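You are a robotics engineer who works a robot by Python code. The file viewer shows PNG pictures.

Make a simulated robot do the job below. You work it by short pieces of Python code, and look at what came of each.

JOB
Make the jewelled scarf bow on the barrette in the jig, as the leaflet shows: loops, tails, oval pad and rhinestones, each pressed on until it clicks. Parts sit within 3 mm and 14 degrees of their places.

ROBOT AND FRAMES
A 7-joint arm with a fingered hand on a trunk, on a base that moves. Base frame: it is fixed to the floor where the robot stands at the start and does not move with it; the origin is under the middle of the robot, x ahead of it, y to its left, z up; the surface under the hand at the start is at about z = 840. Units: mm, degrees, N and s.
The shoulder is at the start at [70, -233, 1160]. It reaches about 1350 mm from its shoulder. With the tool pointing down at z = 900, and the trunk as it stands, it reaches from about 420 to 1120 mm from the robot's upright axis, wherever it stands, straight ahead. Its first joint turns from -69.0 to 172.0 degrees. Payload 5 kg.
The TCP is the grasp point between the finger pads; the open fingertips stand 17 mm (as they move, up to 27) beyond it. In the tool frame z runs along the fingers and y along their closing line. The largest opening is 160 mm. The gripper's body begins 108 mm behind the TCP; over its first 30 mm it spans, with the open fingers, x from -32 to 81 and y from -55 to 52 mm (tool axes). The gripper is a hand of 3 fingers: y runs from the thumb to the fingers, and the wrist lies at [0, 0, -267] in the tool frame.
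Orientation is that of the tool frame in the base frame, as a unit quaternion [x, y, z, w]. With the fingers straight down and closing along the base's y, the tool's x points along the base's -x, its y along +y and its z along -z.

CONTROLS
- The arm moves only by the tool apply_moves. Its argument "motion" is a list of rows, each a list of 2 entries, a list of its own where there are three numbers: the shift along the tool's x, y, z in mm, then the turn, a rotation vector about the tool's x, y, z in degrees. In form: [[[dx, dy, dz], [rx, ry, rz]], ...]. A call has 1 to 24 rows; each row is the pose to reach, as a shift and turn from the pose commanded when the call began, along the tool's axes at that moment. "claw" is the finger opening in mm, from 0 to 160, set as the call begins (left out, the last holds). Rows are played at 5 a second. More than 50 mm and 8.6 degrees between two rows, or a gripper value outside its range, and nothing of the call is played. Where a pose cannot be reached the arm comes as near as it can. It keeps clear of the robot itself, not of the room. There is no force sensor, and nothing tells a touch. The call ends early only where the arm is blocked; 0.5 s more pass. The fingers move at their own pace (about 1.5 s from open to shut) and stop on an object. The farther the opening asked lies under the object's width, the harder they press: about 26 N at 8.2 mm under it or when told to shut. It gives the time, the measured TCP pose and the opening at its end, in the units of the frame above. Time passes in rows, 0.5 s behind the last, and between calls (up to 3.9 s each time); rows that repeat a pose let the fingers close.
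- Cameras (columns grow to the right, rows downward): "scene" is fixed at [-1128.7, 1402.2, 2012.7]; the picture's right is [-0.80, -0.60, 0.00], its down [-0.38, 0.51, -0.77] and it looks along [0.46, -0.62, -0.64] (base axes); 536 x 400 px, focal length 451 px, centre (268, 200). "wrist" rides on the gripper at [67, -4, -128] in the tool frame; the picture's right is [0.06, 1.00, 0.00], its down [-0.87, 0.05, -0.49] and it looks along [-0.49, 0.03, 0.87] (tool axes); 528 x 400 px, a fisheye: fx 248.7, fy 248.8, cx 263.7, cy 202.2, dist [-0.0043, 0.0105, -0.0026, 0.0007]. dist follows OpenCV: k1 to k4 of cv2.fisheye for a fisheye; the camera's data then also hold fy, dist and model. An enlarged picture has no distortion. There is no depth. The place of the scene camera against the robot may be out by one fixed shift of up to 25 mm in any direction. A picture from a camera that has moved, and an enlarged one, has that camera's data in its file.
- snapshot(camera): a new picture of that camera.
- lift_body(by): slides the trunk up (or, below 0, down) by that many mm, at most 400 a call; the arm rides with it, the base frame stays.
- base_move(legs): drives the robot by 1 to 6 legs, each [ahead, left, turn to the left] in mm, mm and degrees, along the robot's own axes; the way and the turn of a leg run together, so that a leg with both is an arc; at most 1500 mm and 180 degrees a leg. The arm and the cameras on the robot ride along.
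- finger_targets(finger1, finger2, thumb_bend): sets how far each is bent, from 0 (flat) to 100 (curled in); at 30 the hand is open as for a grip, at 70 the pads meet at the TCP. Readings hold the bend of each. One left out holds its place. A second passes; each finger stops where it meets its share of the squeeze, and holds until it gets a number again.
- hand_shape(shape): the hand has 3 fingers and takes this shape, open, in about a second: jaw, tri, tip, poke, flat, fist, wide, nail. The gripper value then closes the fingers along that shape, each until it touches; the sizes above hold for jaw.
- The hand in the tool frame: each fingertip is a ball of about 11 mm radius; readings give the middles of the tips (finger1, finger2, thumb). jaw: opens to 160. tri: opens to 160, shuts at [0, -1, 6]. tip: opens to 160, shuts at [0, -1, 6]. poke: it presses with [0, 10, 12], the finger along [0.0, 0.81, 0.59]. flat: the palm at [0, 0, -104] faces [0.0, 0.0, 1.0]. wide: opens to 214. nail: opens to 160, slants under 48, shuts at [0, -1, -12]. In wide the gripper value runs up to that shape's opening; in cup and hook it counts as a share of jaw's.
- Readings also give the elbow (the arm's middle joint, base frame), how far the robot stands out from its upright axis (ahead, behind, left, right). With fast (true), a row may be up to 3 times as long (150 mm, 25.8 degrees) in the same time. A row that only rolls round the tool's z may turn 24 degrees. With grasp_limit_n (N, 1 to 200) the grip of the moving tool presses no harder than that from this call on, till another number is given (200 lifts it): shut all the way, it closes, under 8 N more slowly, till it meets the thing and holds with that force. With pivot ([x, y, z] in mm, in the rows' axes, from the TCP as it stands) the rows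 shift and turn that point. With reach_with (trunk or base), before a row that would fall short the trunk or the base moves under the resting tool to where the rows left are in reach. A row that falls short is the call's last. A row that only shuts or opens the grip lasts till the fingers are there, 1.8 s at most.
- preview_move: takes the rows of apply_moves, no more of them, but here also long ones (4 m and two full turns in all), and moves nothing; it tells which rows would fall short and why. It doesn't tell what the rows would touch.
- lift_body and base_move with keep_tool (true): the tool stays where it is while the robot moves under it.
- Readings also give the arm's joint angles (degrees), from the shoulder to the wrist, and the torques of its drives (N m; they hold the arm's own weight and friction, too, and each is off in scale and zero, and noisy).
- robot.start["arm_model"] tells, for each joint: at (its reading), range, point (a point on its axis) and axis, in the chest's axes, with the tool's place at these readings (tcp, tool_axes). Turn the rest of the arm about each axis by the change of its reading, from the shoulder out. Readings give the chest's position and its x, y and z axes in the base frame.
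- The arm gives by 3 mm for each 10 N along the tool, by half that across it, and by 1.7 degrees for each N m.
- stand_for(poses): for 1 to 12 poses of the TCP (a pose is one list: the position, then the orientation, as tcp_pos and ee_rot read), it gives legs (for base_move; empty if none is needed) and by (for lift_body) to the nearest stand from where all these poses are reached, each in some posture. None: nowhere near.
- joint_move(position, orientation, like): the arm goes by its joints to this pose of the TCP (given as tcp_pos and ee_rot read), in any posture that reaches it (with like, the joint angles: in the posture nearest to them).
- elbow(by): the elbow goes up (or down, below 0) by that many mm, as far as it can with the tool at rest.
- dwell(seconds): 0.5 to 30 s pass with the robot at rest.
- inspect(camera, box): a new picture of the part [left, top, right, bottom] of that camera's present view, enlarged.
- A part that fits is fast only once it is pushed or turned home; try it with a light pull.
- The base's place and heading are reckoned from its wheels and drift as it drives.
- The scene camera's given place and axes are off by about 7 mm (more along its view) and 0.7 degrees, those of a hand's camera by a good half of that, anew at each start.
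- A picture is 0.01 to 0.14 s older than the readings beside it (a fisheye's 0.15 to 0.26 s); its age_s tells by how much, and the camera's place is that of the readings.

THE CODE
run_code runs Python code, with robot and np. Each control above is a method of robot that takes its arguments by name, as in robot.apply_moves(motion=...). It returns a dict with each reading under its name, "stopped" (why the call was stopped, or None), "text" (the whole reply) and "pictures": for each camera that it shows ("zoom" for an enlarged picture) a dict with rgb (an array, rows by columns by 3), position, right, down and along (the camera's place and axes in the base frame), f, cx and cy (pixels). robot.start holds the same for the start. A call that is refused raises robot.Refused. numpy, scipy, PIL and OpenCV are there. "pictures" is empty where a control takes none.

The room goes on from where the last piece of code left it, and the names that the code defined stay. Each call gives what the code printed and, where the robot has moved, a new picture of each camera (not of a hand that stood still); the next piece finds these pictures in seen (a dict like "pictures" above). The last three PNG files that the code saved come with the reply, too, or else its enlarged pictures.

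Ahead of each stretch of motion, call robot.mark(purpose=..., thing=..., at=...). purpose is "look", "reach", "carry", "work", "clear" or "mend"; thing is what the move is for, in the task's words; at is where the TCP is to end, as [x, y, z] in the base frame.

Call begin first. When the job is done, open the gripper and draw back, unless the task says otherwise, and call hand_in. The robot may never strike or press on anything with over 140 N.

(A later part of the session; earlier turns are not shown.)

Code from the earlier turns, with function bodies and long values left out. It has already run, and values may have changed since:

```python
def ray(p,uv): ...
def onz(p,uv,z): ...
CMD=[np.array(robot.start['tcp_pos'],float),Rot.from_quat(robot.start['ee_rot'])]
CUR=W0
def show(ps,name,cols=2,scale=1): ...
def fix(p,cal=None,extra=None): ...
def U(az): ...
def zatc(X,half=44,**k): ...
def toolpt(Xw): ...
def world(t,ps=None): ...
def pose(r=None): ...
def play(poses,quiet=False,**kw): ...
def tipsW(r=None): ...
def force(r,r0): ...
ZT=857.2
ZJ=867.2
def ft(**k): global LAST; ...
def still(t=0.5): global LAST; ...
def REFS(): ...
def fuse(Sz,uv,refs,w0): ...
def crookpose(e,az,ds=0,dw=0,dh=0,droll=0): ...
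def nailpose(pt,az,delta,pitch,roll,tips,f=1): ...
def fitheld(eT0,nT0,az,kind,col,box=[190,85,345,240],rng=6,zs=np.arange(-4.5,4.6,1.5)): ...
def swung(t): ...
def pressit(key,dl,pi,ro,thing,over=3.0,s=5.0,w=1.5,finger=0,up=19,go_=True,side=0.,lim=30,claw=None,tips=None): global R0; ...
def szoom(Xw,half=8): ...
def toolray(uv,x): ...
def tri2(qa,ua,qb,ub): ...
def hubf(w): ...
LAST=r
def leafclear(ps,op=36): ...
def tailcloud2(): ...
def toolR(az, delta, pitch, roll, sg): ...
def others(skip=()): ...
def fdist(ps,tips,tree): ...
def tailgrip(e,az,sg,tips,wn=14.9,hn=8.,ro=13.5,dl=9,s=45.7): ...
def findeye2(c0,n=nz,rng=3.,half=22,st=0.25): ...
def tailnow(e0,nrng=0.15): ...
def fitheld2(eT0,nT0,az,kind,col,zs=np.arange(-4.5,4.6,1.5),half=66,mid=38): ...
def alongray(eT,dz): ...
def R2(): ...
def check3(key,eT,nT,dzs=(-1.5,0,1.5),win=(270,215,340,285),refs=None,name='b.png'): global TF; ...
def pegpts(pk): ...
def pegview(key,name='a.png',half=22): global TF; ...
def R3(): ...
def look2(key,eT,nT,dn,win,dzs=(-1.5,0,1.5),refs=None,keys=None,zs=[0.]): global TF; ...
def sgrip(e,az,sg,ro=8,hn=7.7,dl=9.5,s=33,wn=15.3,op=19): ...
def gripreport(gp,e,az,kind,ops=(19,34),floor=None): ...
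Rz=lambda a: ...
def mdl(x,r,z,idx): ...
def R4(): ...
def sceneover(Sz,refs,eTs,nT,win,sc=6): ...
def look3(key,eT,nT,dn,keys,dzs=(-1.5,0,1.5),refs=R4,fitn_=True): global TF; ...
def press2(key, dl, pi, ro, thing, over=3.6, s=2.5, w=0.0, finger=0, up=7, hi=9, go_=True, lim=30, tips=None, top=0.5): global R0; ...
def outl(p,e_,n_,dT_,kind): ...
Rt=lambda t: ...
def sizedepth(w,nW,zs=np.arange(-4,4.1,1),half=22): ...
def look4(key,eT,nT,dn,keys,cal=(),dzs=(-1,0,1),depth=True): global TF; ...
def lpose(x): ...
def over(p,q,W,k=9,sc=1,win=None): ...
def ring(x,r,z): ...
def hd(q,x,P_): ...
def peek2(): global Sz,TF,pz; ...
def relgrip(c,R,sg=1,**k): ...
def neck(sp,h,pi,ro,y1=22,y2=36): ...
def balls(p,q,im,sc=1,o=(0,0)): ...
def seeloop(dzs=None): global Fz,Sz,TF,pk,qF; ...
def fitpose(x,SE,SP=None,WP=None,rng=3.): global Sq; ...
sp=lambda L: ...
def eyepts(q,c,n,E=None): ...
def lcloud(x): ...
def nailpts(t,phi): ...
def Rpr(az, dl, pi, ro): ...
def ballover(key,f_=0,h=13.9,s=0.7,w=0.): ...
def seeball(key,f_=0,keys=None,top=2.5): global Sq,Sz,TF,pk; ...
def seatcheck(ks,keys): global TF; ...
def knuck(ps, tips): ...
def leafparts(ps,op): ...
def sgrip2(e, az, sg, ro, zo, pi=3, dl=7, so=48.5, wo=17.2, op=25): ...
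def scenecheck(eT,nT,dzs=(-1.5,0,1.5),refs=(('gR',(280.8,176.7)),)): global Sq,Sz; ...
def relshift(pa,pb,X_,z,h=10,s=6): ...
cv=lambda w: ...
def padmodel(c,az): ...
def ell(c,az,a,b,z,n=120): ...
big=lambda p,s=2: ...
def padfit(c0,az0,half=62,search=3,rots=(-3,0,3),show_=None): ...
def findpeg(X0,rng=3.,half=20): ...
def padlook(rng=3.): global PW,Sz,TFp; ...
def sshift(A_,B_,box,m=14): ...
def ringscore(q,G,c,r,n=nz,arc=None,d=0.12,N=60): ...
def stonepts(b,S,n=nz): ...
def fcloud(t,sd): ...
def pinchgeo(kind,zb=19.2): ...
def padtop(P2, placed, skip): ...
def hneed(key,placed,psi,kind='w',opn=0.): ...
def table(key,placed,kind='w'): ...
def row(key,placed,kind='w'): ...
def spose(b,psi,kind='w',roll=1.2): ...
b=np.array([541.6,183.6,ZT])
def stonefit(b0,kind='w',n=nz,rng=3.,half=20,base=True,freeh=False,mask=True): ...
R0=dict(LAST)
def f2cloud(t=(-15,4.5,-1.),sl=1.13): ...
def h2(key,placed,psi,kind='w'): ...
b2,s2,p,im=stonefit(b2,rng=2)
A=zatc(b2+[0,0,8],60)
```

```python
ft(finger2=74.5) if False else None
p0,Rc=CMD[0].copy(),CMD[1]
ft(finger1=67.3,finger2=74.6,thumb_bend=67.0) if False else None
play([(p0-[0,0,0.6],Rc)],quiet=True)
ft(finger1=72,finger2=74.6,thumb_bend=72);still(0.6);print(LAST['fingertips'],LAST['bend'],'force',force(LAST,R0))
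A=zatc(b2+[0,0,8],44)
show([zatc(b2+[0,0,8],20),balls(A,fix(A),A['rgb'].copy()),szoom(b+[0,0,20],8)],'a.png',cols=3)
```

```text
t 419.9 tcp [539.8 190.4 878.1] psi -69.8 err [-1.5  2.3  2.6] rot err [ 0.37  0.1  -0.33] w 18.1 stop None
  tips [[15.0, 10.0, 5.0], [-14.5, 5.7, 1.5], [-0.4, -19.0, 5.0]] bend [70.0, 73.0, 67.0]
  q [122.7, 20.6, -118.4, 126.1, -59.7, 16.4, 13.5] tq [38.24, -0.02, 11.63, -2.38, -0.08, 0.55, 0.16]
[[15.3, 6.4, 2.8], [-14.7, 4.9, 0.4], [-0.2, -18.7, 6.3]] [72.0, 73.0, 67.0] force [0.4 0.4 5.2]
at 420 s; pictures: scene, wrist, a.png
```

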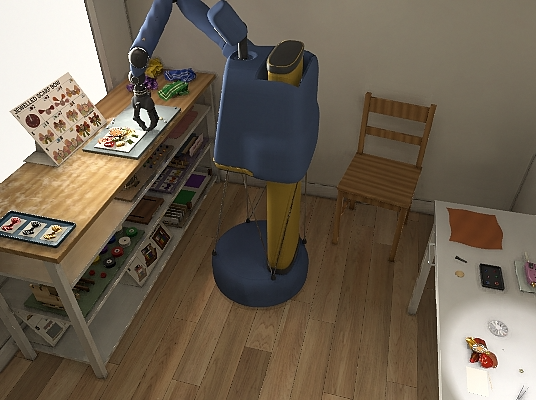

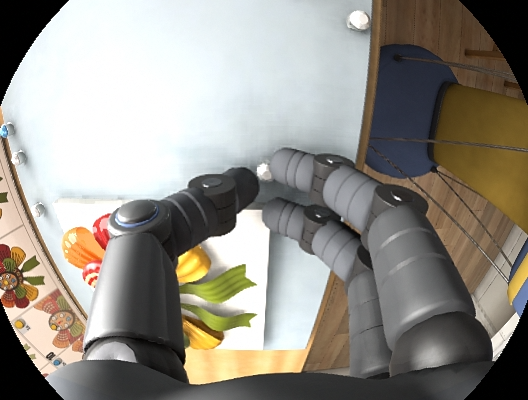

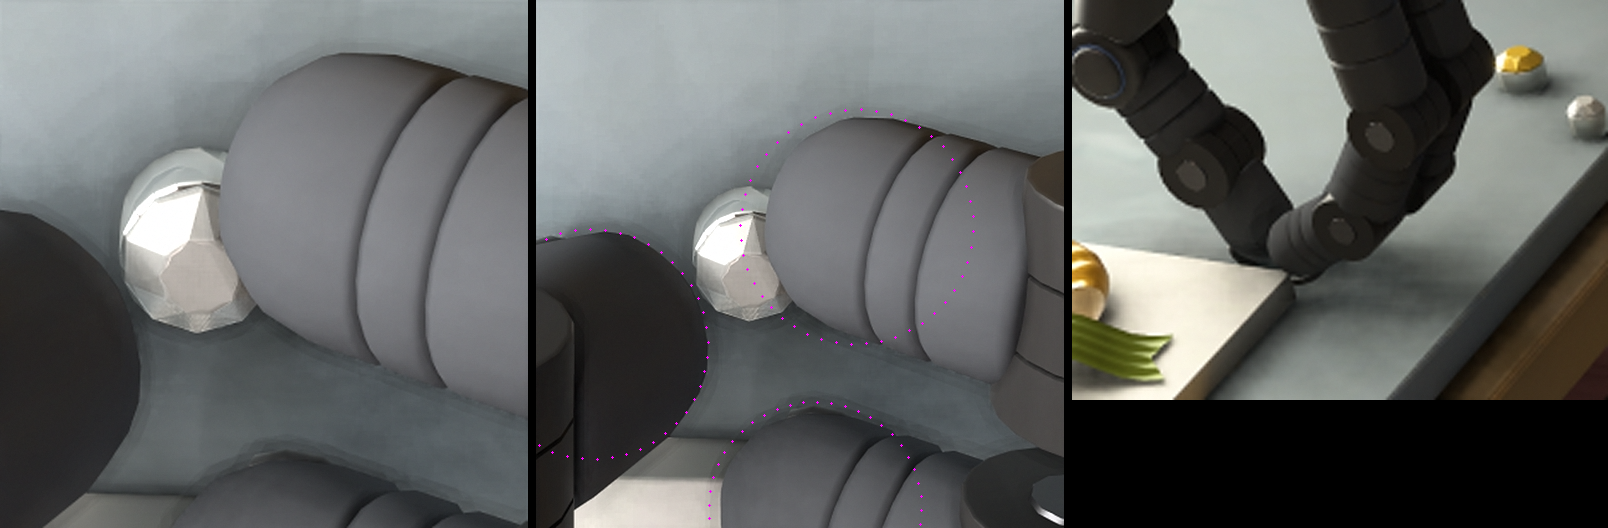

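```python
robot.mark(purpose='mend',thing='white rhinestone',at=[float(v) for v in pose()[0]])
ft(finger1=65)
p0,Rc=CMD[0].copy(),CMD[1]
play([(p0+[0,0,3.5],Rc),(p0+[0,0,3.502],Rc)],grasp_limit_n=8);print('force',force(LAST,R0))
ft(finger1=66,finger2=75.4)
b3,s3,p,im=stonefit(b2-4*U(-160),rng=3);print(b3,s3,toolpt(b3),'force',force(LAST,R0))
A=zatc(b3+[0,0,8],60)
show([im,balls(A,fix(A),A['rgb'].copy()),szoom(b+[0,0,20],8)],'a.png',cols=3)
```

```text
t 421.3 tcp [538.8 189.5 877.4] psi -70.0 err [-2.5  1.4  1.9] rot err [ 0.12  0.14 -0.17] w 20.3 stop None
  tips [[15.1, 12.9, 4.9], [-14.7, 4.9, 0.4], [-0.2, -18.7, 6.3]] bend [69.0, 73.0, 67.0]
  q [122.7, 20.7, -118.4, 126.1, -59.6, 16.6, 13.3] tq [38.73, 0.63, 10.31, -5.2, -0.2, -0.09, -0.04]
t 422.0 tcp [541.9 191.2 878.5] psi -70.0 err [ 0.6  3.1 -0.5] rot err [ 0.02  0.2  -0.17] w 24.9 stop None
  tips [[15.0, 18.4, 6.1], [-14.9, 4.4, 1.5], [0.0, -17.6, 5.4]] bend [66.0, 73.0, 68.0]
  q [122.8, 20.8, -118.4, 126.0, -59.8, 16.9, 13.2] tq [40.89, 0.87, 12.94, -6.08, -0.55, -0.35, 0.22]
force [-2.   0.7 -0.1]
t 422.9 tcp [541.4 191.  878.4] psi -69.8 err [ 0.1  2.9 -0.6] rot err [ 0.05  0.05 -0.33] w 25.3 stop None
  tips [[15.0, 18.4, 6.1], [-14.9, 4.4, 1.5], [0.0, -17.6, 5.4]] bend [66.0, 73.0, 68.0]
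  q [122.8, 20.7, -118.4, 126.0, -59.8, 17.0, 13.2] tq [41.89, 0.45, 13.1, -7.55, -0.42, -0.59, 0.15]
[545.50877048 184.96808057 857.2       ] 13.505188 [ 5.51833508 -3.68654582 22.05707362] force [-3.1  0.1 -1.2]
at 423 s; pictures: scene, wrist, a.png
```

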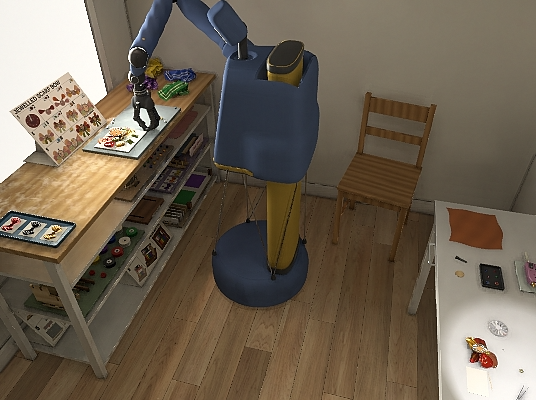

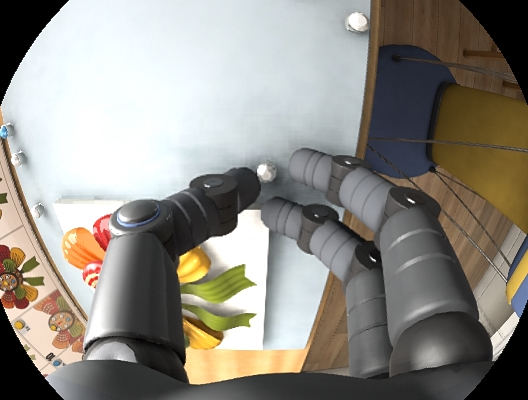

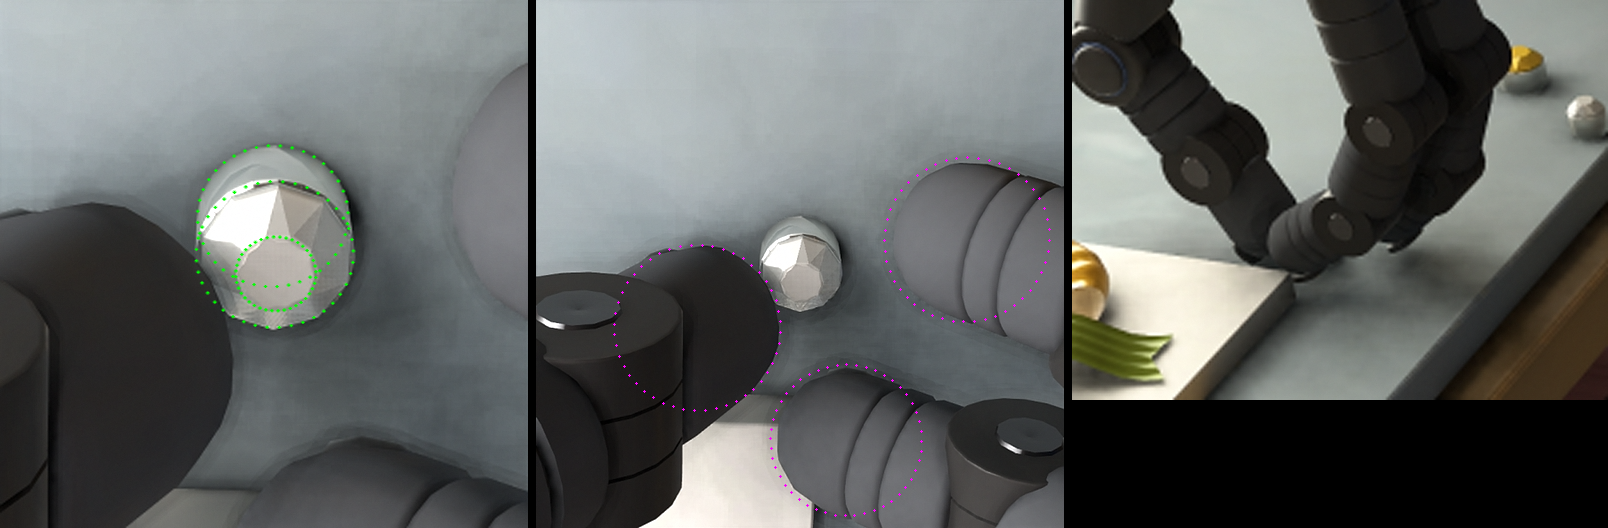

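```python
ft(finger1=66,finger2=61,thumb_bend=65)
b3,s3,p,im=stonefit(b3,rng=2);print(b3,s3,toolpt(b3),'force',force(LAST,R0),pose()[0],CMD[0])
A=zatc(b3+[0,0,8],60)
show([im,balls(A,fix(A),A['rgb'].copy()),szoom(b+[0,0,20],8)],'a.png',cols=3)
```

```text
t 424.2 tcp [542.2 191.2 878.6] psi -69.8 err [ 0.9  3.1 -0.4] rot err [ 0.12  0.14 -0.33] w 28.5 stop None
  tips [[15.0, 18.4, 6.1], [-14.8, 20.0, 5.4], [0.0, -21.9, 5.4]] bend [66.0, 66.0, 65.0]
  q [122.8, 20.8, -118.4, 126.0, -59.8, 16.9, 13.3] tq [40.64, 0.06, 13.55, -4.94, -0.22, 0.15, 0.13]
[545.50877048 184.96808057 857.2       ] 14.047827 [ 5.43513615 -2.72827638 22.28097441] force [ 0.1  0.1 -0.7] [541.49345252 189.3511348  879.5179765 ] [541.25834689 188.1464321  879.00024362]
at 424 s; pictures: scene, wrist, a.png
```

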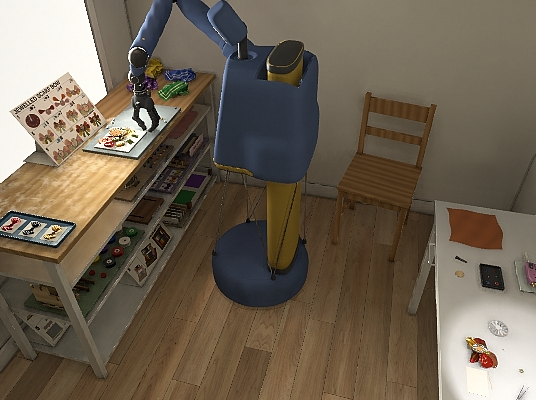

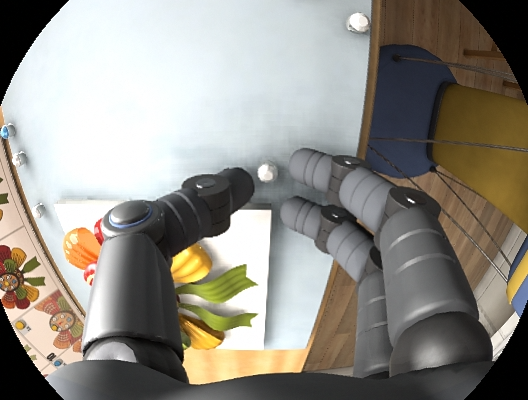

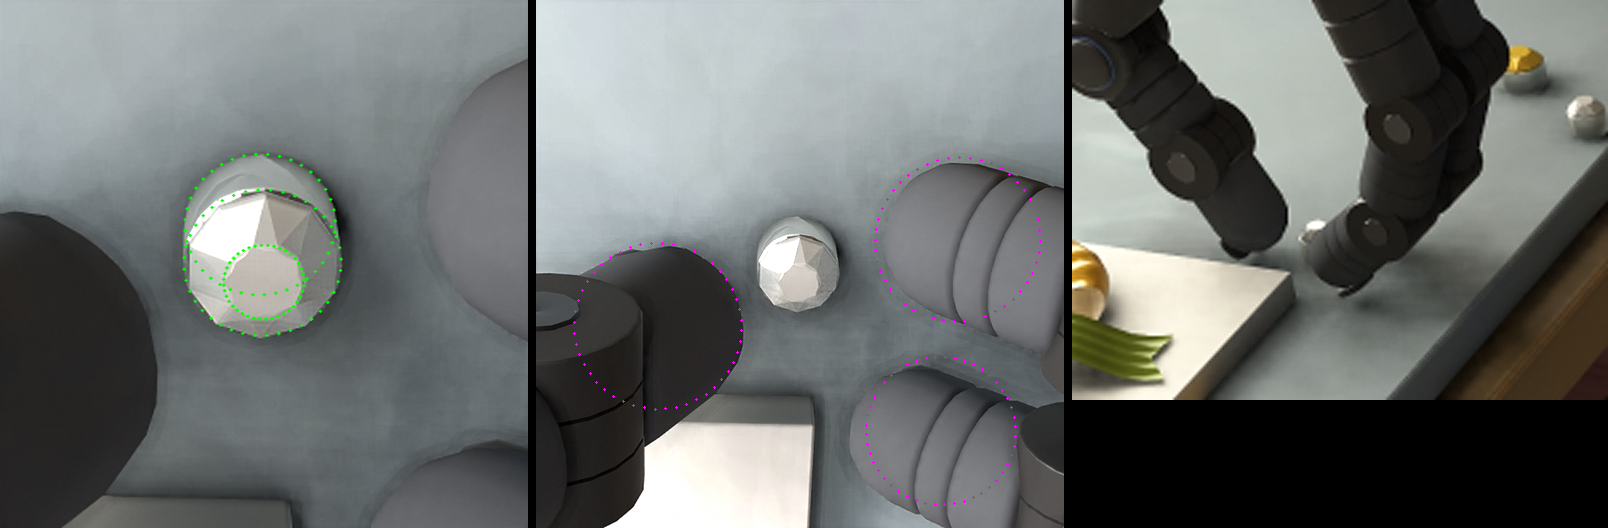

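```python
robot.mark(purpose='reach',thing='white rhinestone',at=[float(v) for v in spose(b3,-70)[0]])
p0,Rc=CMD[0].copy(),CMD[1];dv=Rc.apply([-1.9,-1.7,0]);dv[2]=876.0-p0[2]
play([(p0+np.r_[dv[:2],dv[2]*0.4],Rc),(p0+dv,Rc),(p0+dv-[0,0,0.002],Rc),(p0+dv-[0,0,0.004],Rc)],grasp_limit_n=5);print('force',force(LAST,R0))
b4,s4,p,im=stonefit(b3,rng=2);print(b4,s4,toolpt(b4))
A=zatc(b4+[0,0,8],60)
show([im,balls(A,fix(A),A['rgb'].copy()),szoom(b+[0,0,20],8)],'a.png',cols=3)
```

```text
t 425.3 tcp [542.1 193.7 877.4] psi -69.9 err [-0.1  3.2  1.4] rot err [ 0.12  0.14 -0.24] w 27.8 stop None
  tips [[15.0, 18.4, 6.1], [-15.5, 27.6, 5.8], [-0.3, -20.5, 5.4]] bend [66.0, 61.0, 65.0]
  q [122.5, 20.4, -118.4, 125.6, -59.8, 16.7, 13.2] tq [40.5, 0.71, 13.21, -5.11, -0.16, 0.07, 0.25]
force [-0.2 -0.  -0.2]
[544.50877048 186.26808057 857.2       ] 14.285934 [ 8.38871785 -0.67068724 19.91335187]
at 425 s; pictures: scene, wrist, a.png
```

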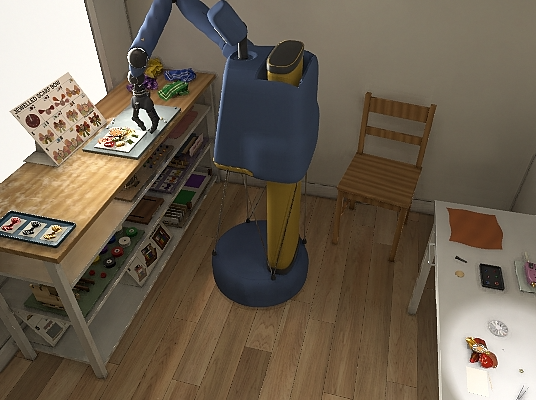

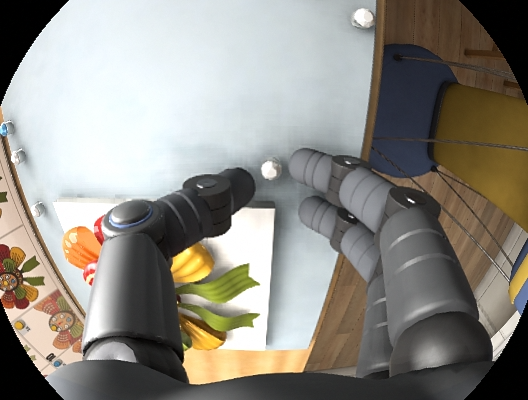

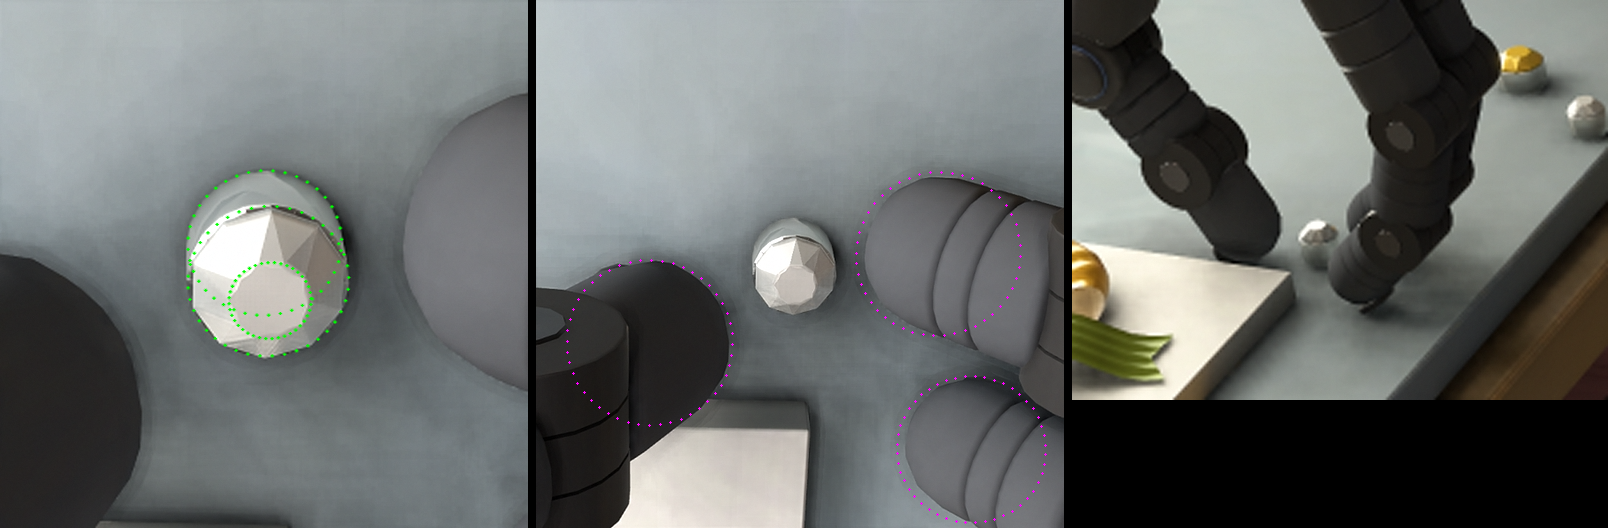

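```python
p0,Rc=CMD[0].copy(),CMD[1];dv=Rc.apply([0.9,0,0]);dv[2]=-0.2
play([(p0+dv,Rc),(p0+dv-[0,0,0.002],Rc)],quiet=True)
ft(finger1=70.5,thumb_bend=71.5);still(0.5);print(LAST['fingertips'],LAST['bend'],'force',force(LAST,R0))
b5,s5,p,im=stonefit(b4,rng=3);print(b5,s5,toolpt(b5))
A=zatc(b5+[0,0,8],44)
show([im,balls(A,fix(A),A['rgb'].copy()),szoom(b+[0,0,20],8)],'a.png',cols=3)
```

```text
t 427.2 tcp [542.5 193.2 877. ] psi -70.0 err [-0.   3.5  1.2] rot err [ 0.3   0.01 -0.17] w 22.2 stop None
  tips [[14.5, 13.0, 5.9], [-15.5, 27.6, 5.8], [-0.2, -21.3, 5.5]] bend [69.0, 61.0, 66.0]
  q [122.6, 20.6, -118.4, 125.8, -59.8, 16.5, 13.2] tq [38.98, 0.88, 11.77, -2.6, -0.52, 0.6, 0.06]
[[15.0, 10.6, 5.1], [-15.5, 27.6, 5.8], [-0.2, -21.3, 5.5]] [70.0, 61.0, 66.0] force [2.1 1.4 3.1]
[546.60877048 187.41808057 857.2       ] 12.320599 [ 7.10322548 -2.76454896 20.16236417]
at 428 s; pictures: scene, wrist, a.png
```

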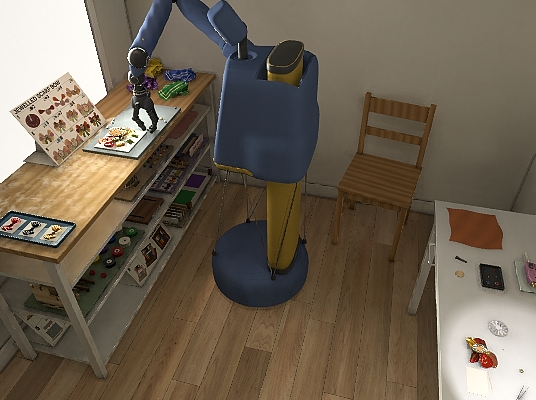

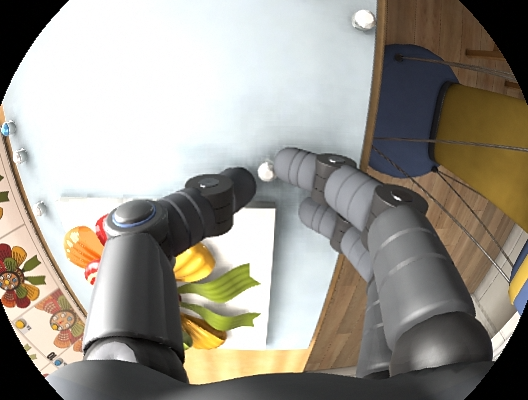

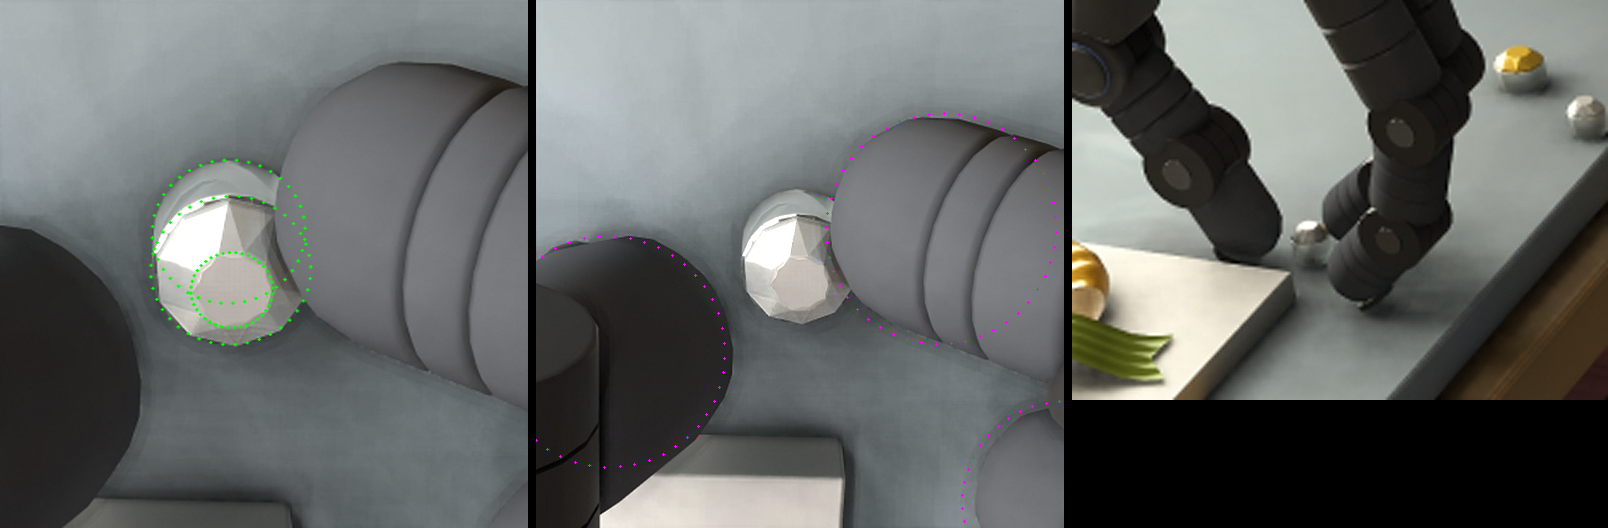

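```python
q=fix(A)
for uv,z in (((750-536,437),ZT),((750-536,473),ZJ),((840-536,476),ZJ)):print(np.round(toolpt(onz(q,uv,z)),1),hubf(onz(q,uv,z)))
th=tipsW()[2];print(th,hubf(th),pose()[0],CMD[0])
S1=szoom(th,3);show([(255*(S1['rgb']/255.)**0.55).astype(np.uint8),(255*(zatc(th+[0,0,-8],40)['rgb']/255.)**0.55).astype(np.uint8)],'a.png',scale=1.4)
```

```text
[-17.5  -6.6  20.1] [  93.3 -101.3  857.2]
[-16.3  -6.4  10.1] [  94.4 -101.4  867.2]
[-16.2   3.5  10.3] [  94.3 -111.3  867.2]
[561.71941893 200.74596403 871.54994065] [111.  -86.9 871.5] [541.88634728 193.24242216 877.40879106] [542.51685219 189.66456173 875.794     ]
at 428 s; pictures: a.png
```

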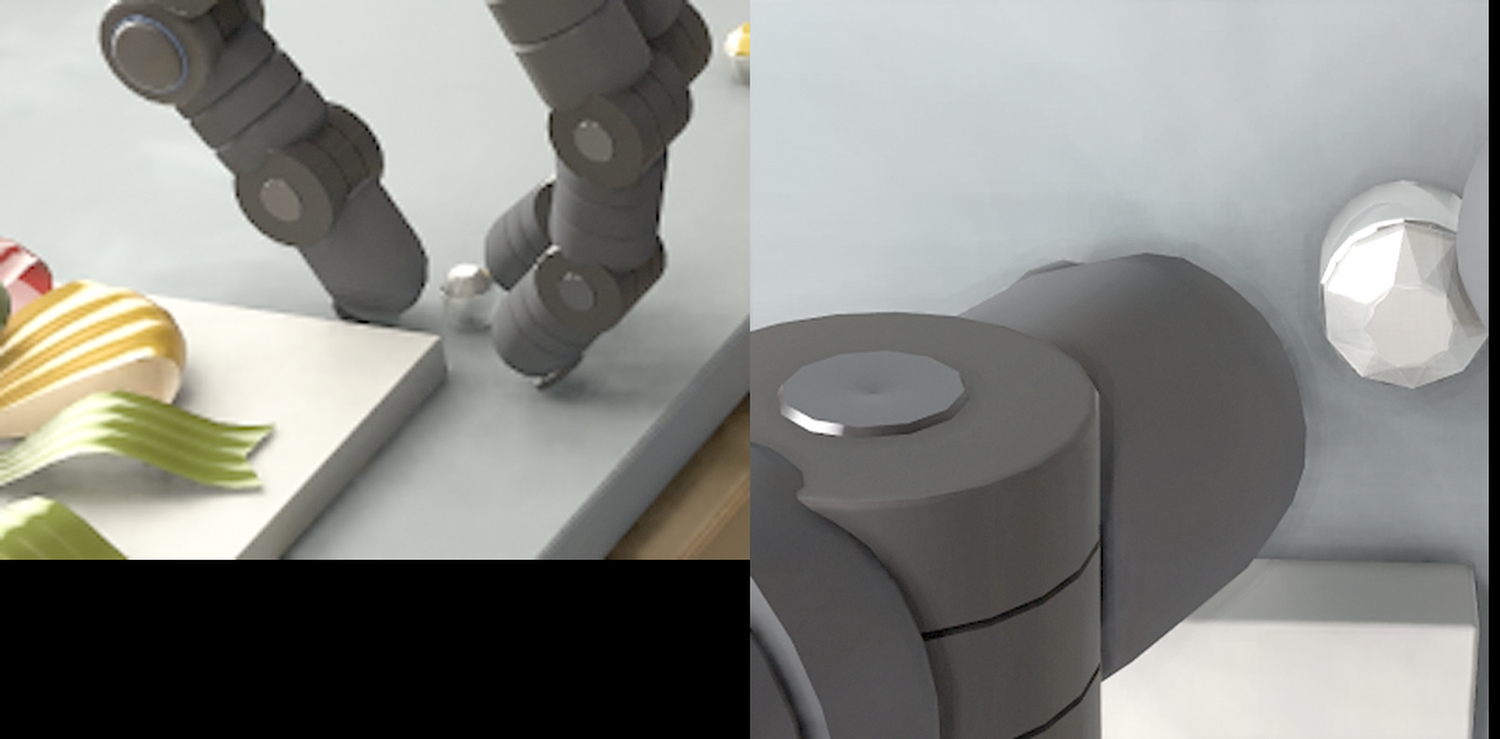

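```python
p0,Rc=CMD[0].copy(),CMD[1]
play([(p0+[0,0,z],Rc) for z in (0.6,1.2,1.8,2.3,2.302,2.304,2.306)]);print('force',force(LAST,R0))
b5,s5,p,im=stonefit(b5,rng=3);print(b5,s5,toolpt(b5))
A=zatc(b5+[0,0,8],44)
show([im,balls(A,fix(A),A['rgb'].copy()),szoom(b+[0,0,20],8)],'a.png',cols=3)
```

```text
t 430.2 tcp [542.4 191.3 879. ] psi -70.0 err [-0.1  1.6  0.9] rot err [ 0.18  0.23 -0.17] w 18.0 stop None
  tips [[15.0, 10.6, 5.1], [-15.5, 27.6, 5.8], [-0.6, -19.4, 4.7]] bend [70.0, 61.0, 67.0]
  q [122.6, 20.6, -118.3, 125.8, -59.9, 16.8, 13.2] tq [40.46, 0.83, 12.96, -4.65, -0.35, 0.25, 0.06]
force [ 0.3  0.6 -0.4]
[547.55877048 186.96808057 857.2       ] 13.550283 [ 6.09743208 -3.87558803 21.41887031]
at 430 s; pictures: scene, wrist, a.png
```

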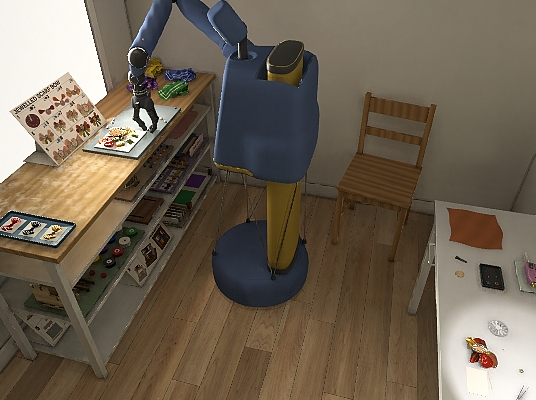

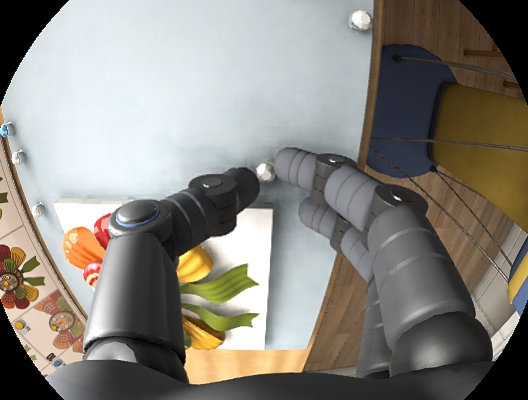

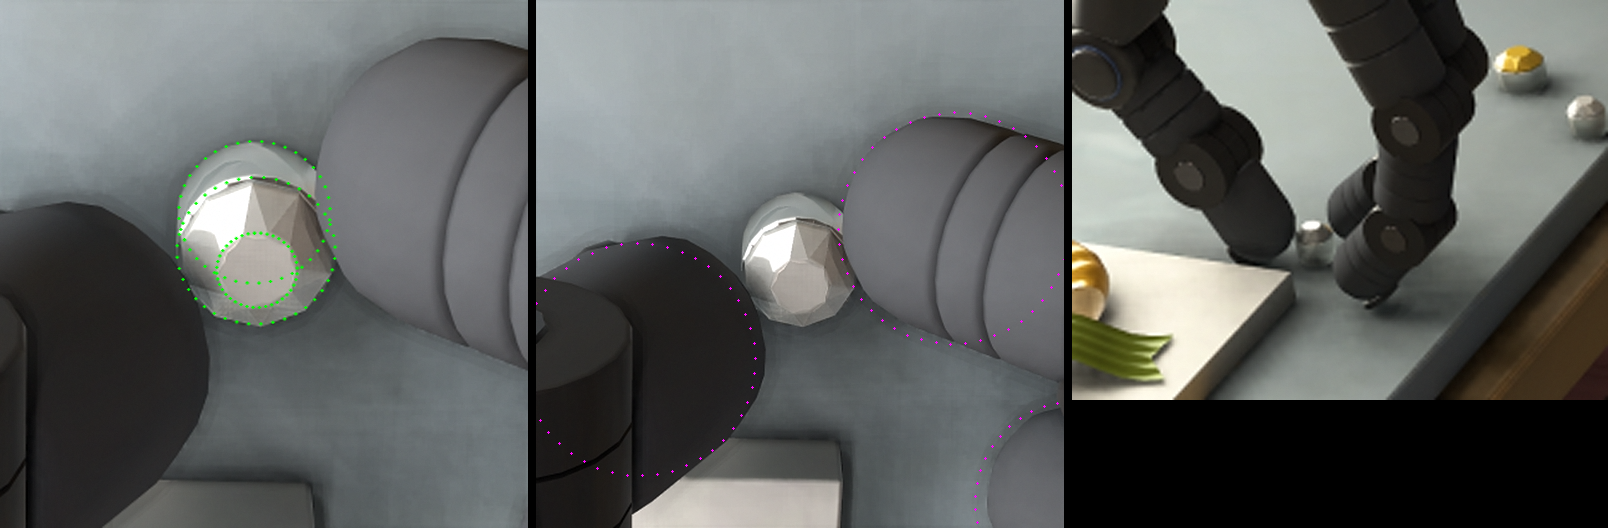

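```python
p0,Rc=CMD[0].copy(),CMD[1];dv=Rc.apply([-1.3,0.3,0]);dv[2]=-0.6
play([(p0+dv,Rc),(p0+dv-[0,0,0.002],Rc)],quiet=True)
ft(finger1=70.8,thumb_bend=72);still(0.5);print(LAST['fingertips'],LAST['bend'],'force',force(LAST,R0))
b5,s5,p,im=stonefit(b5,rng=3);print(b5,s5,toolpt(b5))
A=zatc(b5+[0,0,8],44)
show([im,balls(A,fix(A),A['rgb'].copy()),szoom(b+[0,0,20],8)],'a.png',cols=3)
```

```text
t 432.2 tcp [540.5 193.1 878.1] psi -70.0 err [-1.3  2.3  0.6] rot err [ 0.09  0.3  -0.17] w 12.3 stop None
  tips [[14.4, 13.0, 6.9], [-15.5, 27.6, 5.8], [0.5, -8.7, 4.0]] bend [69.0, 61.0, 71.0]
  q [122.6, 20.5, -118.3, 125.6, -59.9, 16.9, 13.2] tq [40.35, 0.2, 12.9, -4.23, -0.09, 0.21, 0.08]
[[14.4, 13.0, 6.9], [-15.5, 27.6, 5.8], [0.5, -8.7, 4.0]] [69.0, 61.0, 70.0] force [1.  0.5 1.7]
[544.45877048 185.51808057 857.2       ] 6.9285803 [ 9.25030957 -0.53346432 22.57014097]
at 433 s; pictures: scene, wrist, a.png
```

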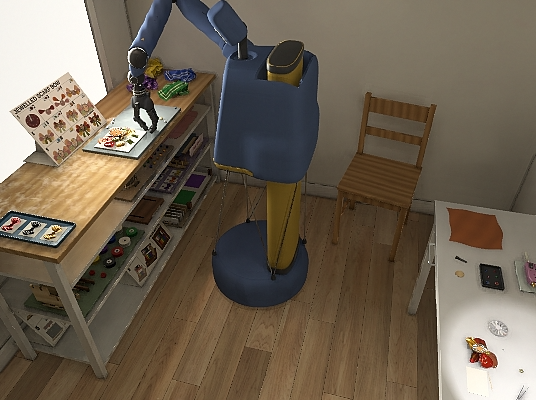

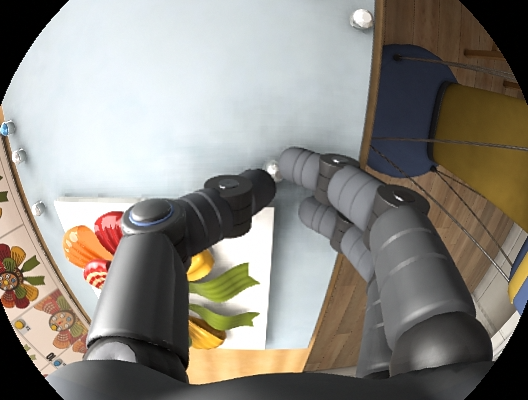

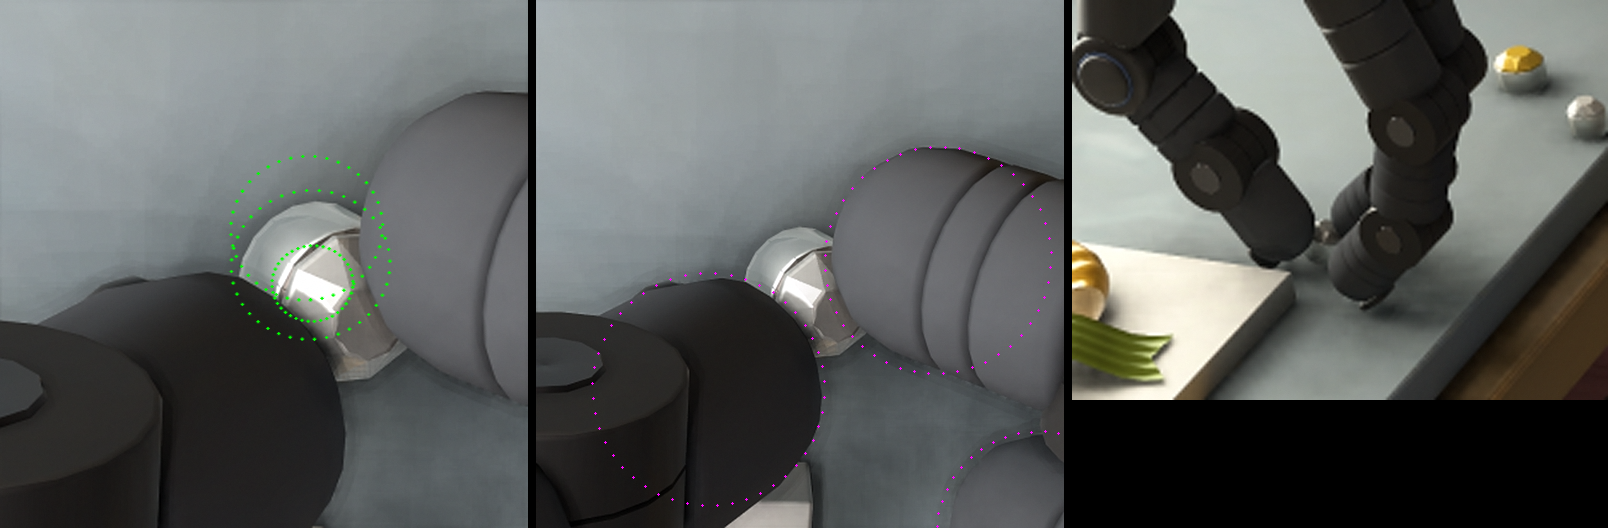

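```python
robot.mark(purpose='mend',thing='white rhinestone',at=[float(v) for v in pose()[0]])
ft(finger1=66,thumb_bend=65.8);still(0.8);print(LAST['fingertips'],LAST['bend'],'force',force(LAST,R0))
b5,s5,p,im=stonefit(np.r_[world([7.5,-1.5,20])[:2],ZT],rng=4);print(b5,s5,toolpt(b5))
A=zatc(b5+[0,0,8],44)
show([im,balls(A,fix(A),A['rgb'].copy()),szoom(b+[0,0,20],8)],'a.png',cols=3)
```

```text
t 434.0 tcp [541.8 192.3 877. ] psi -70.0 err [ 0.   1.5 -0.5] rot err [ 0.18  0.23 -0.17] w 24.7 stop None
  tips [[14.9, 18.0, 7.0], [-15.5, 27.6, 5.8], [-0.4, -17.9, 4.4]] bend [66.0, 61.0, 66.0]
  q [122.5, 20.5, -118.3, 125.7, -59.9, 16.8, 13.2] tq [40.59, 1.23, 13.86, -5.8, -0.43, -0.04, 0.11]
[[14.6, 18.9, 6.8], [-15.5, 27.6, 5.8], [-0.2, -22.5, 4.6]] [66.0, 61.0, 65.0] force [-1.2  0.   0.4]
[545.21177793 186.59977772 857.2       ] 14.423107 [ 7.26491946 -1.58864947 20.13870434]
at 435 s; pictures: scene, wrist, a.png
```

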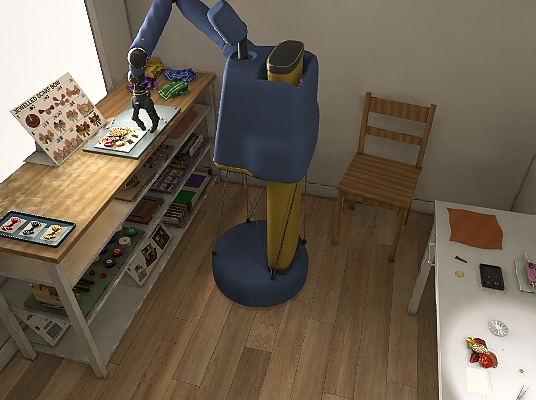

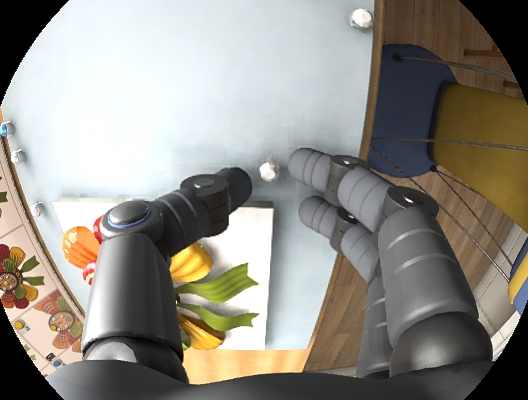

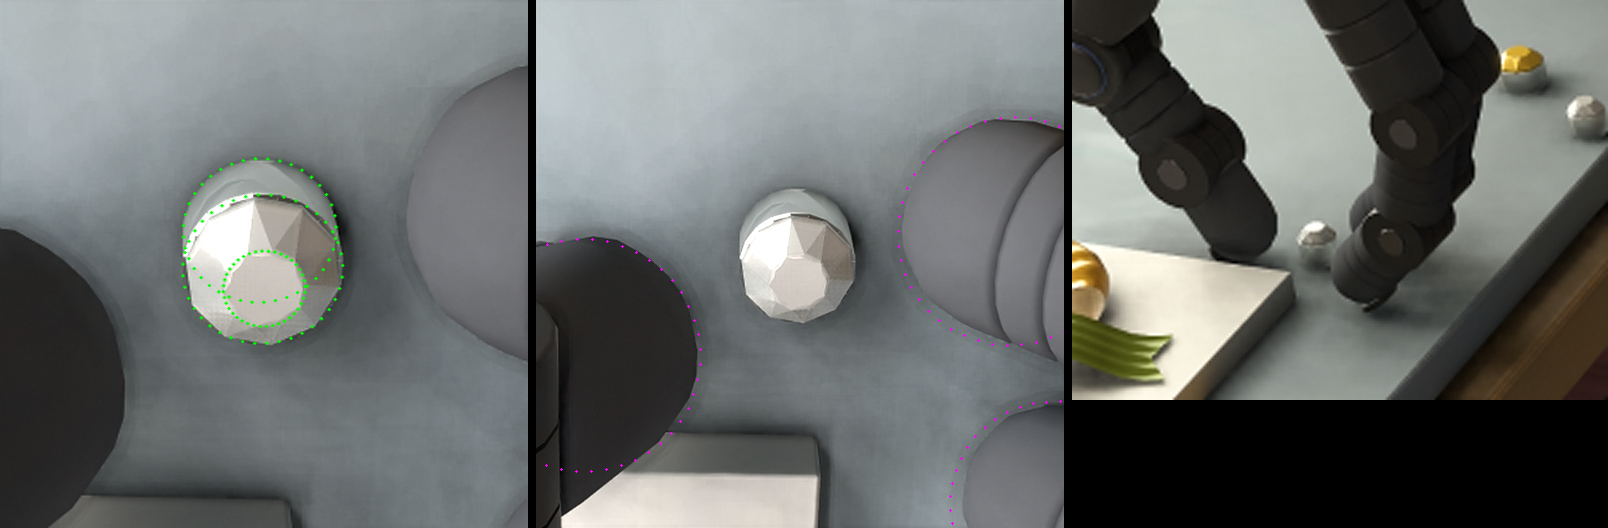

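```python
q=fix(CUR);p_,R_=pose();o=toolpt(q['position'])
def onx(uv,x0):d=R_.inv().apply(ray(q,uv));return o+d*(x0-o[0])/d[0]
for x0 in (24,26,28):
    print('x',x0)
    for y,dip,pip in ((10.6,(332,158),(395,193)),(18.9,(346,160),(410,195)),(27,(358,163),(420,197)),(39.3,(384,166),(436,204)),(54,(403,167),(456,207))):
        D=onx(dip,x0);Pp=onx(pip,x0);v=np.array([y,6.3])-D[1:];print('  y',y,'dip',np.round(D[1:],1),'pip',np.round(Pp[1:],1),'distal %.1f phi %.1f'%(np.linalg.norm(v),np.degrees(np.arctan2(-v[0],v[1]))),'middle %.1f'%np.linalg.norm(D-Pp))
S1=szoom(world([0,5,0]),7);show([(255*(S1['rgb']/255.)**0.55).astype(np.uint8)],'a.png',cols=1,scale=2.2)
print(robot.start.get('fingertips'),robot.start.get('bend'))
```

```text
x 24
  y 10.6 dip [30.5 -2. ] pip [ 50.2 -39.6] distal 21.5 phi 67.4 middle 42.5
  y 18.9 dip [38.2 -3.1] pip [ 57.8 -40.4] distal 21.4 phi 64.0 middle 42.1
  y 27 dip [44.2 -6.1] pip [ 62.8 -41.6] distal 21.2 phi 54.2 middle 40.0
  y 39.3 dip [60.1 -6.3] pip [ 68.6 -47.1] distal 24.3 phi 58.7 middle 41.6
  y 54 dip [74.3 -4. ] pip [ 80.4 -48.6] distal 22.7 phi 63.0 middle 45.0
x 26
  y 10.6 dip [28.7 -8. ] pip [ 47.4 -43.8] distal 23.0 phi 51.6 middle 40.4
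  y 18.9 dip [36.  -9.1] pip [ 54.6 -44.5] distal 23.0 phi 47.9 middle 40.1
  y 27 dip [ 41.7 -11.9] pip [ 59.3 -45.7] distal 23.4 phi 38.8 middle 38.1
  y 39.3 dip [ 56.8 -12.2] pip [ 64.9 -50.9] distal 25.4 phi 43.5 middle 39.6
  y 54 dip [ 70.3 -10. ] pip [ 76.1 -52.4] distal 23.0 phi 45.0 middle 42.8
x 28
  y 10.6 dip [ 26.8 -14.1] pip [ 44.6 -48. ] distal 26.0 phi 38.6 middle 38.3
  y 18.9 dip [ 33.7 -15.1] pip [ 51.4 -48.7] distal 26.0 phi 34.8 middle 38.0
  y 27 dip [ 39.2 -17.8] pip [ 55.9 -49.8] distal 27.0 phi 26.8 middle 36.1
  y 39.3 dip [ 53.5 -18. ] pip [ 61.2 -54.8] distal 28.2 phi 30.3 middle 37.5
  y 54 dip [ 66.3 -15.9] pip [ 71.9 -56.1] distal 25.4 phi 28.9 middle 40.6
[[14.6, 90.6, 7.0], [-15.4, 89.5, 6.7], [-0.2, -92.5, 4.7]] [30.0, 30.0, 30.0]
at 435 s; pictures: a.png
```

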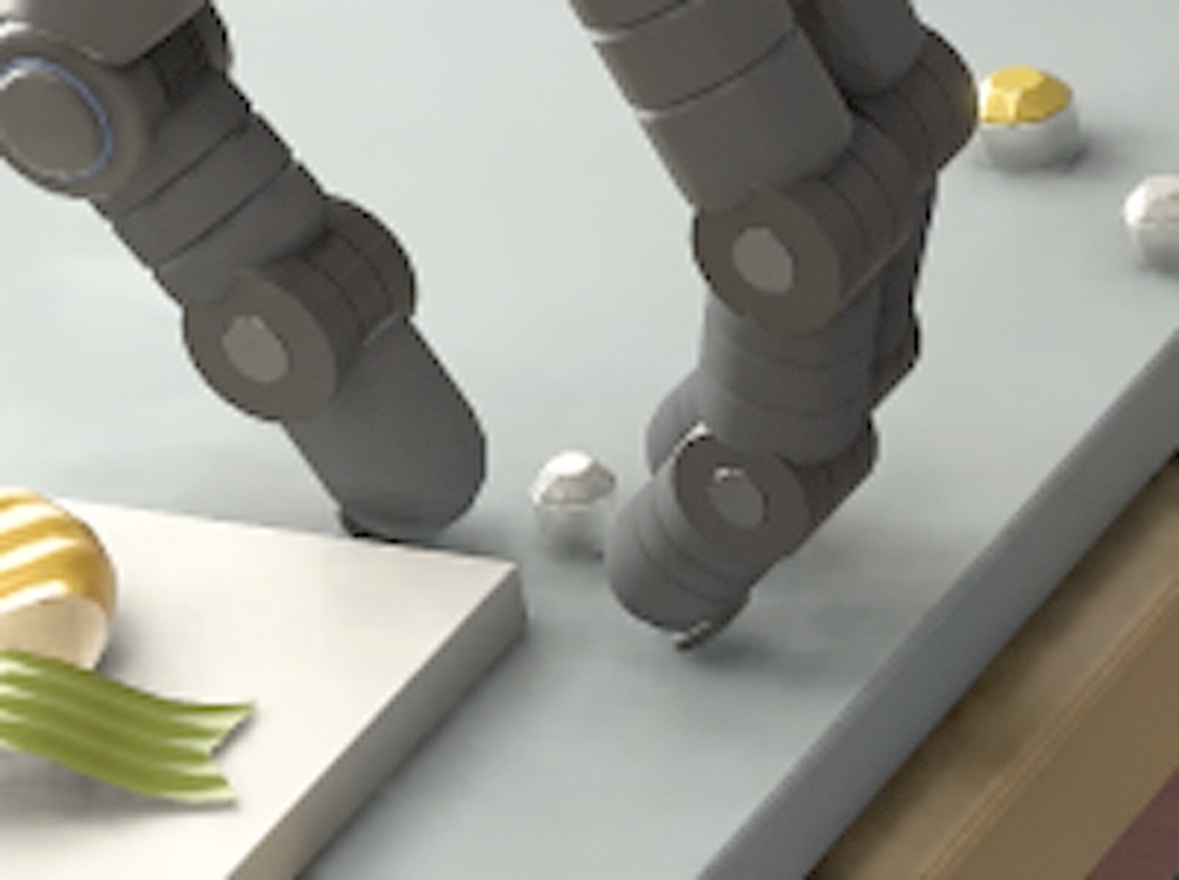

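```python
p0,Rc=CMD[0].copy(),CMD[1]
play([(p0+[0,0,z],Rc) for z in (8,18,22)],grasp_limit_n=30,quiet=True)
ft(finger1=73,finger2=5,thumb_bend=62);still(0.5);print(LAST['fingertips'],LAST['bend'])
S1=szoom(world([0,35,-10]),16);show([(255*(S1['rgb']/255.)**0.55).astype(np.uint8)],'a.png',cols=1,scale=2.2)
```

```text
t 437.0 tcp [541.3 193.6 899.6] psi -70.0 err [-0.5  2.8  0.1] rot err [ 0.18  0.23 -0.17] w 20.3 stop None
  tips [[15.3, 3.8, 1.7], [-14.6, 87.8, 4.2], [0.4, -27.6, 4.1]] bend [73.0, 32.0, 62.0]
  q [124.3, 20.8, -117.5, 125.7, -60.2, 19.0, 13.3] tq [41.85, 0.13, 13.66, -5.87, -0.18, 0.25, 0.11]
[[15.3, 3.8, 1.7], [-14.9, 103.4, -1.5], [0.4, -27.6, 4.1]] [73.0, 20.0, 62.0]
at 437 s; pictures: scene, wrist, a.png
```

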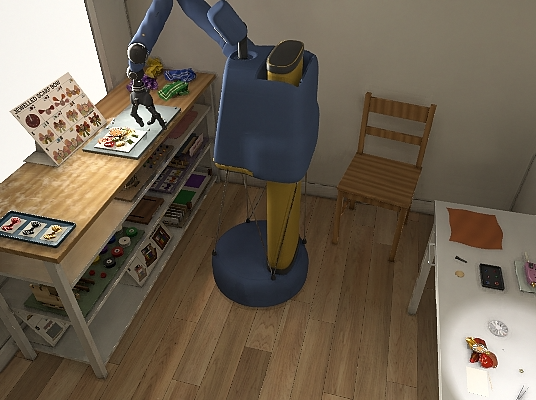

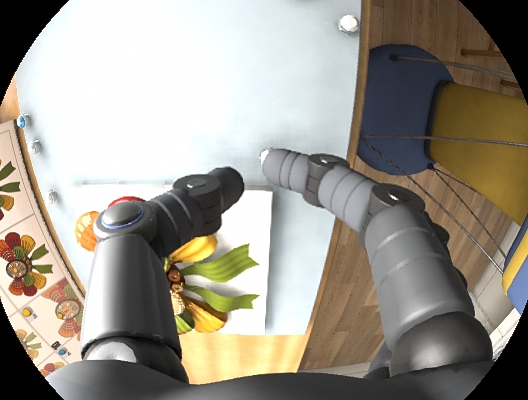

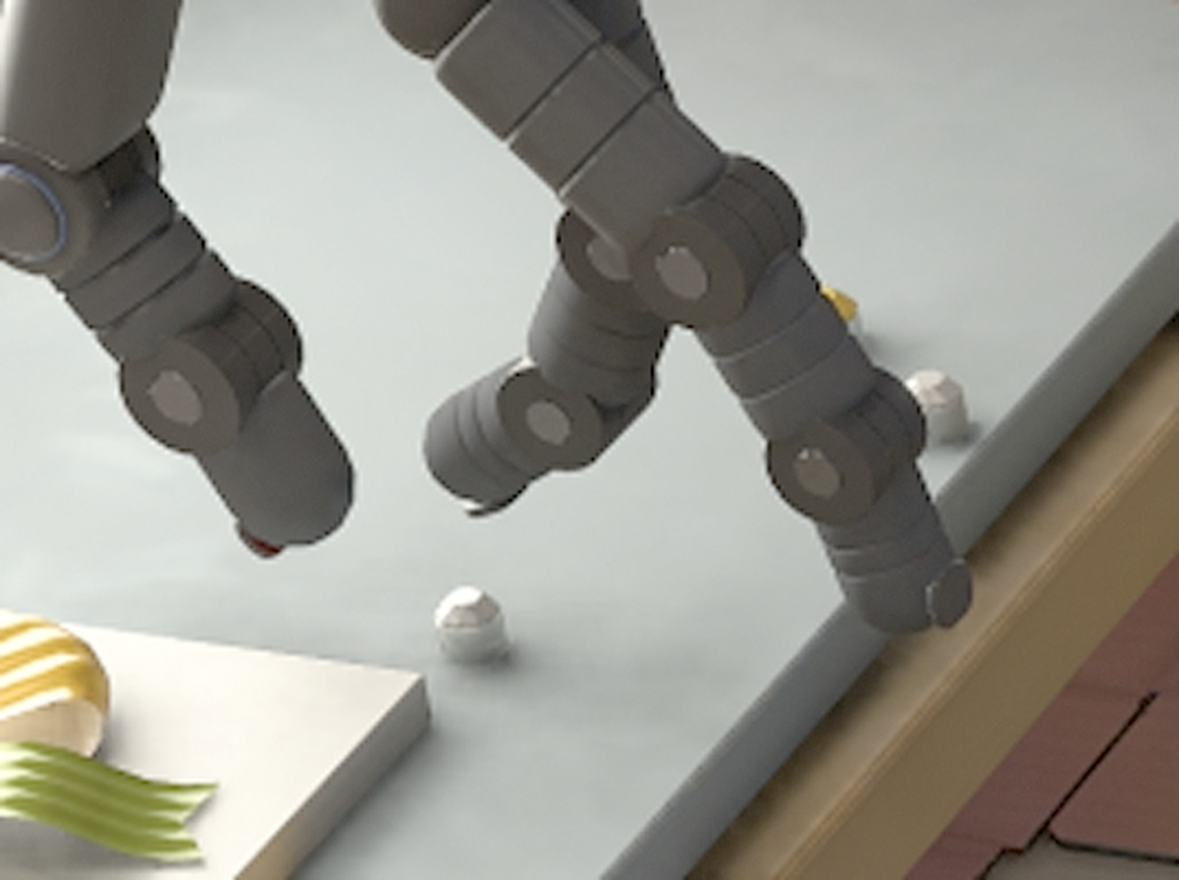

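```python
still(0.6);print(LAST['fingertips'],LAST['bend'])
A=zatc(world([8,-8,0]),70);show([balls(A,fix(A),A['rgb'].copy()),szoom(world([0,45,-20]),18)],'a.png')
```

```text
[[15.3, 3.8, 1.7], [-15.4, 116.0, -8.1], [0.4, -27.6, 4.1]] [73.0, 10.0, 62.0]
at 438 s; pictures: scene, wrist, a.png
```

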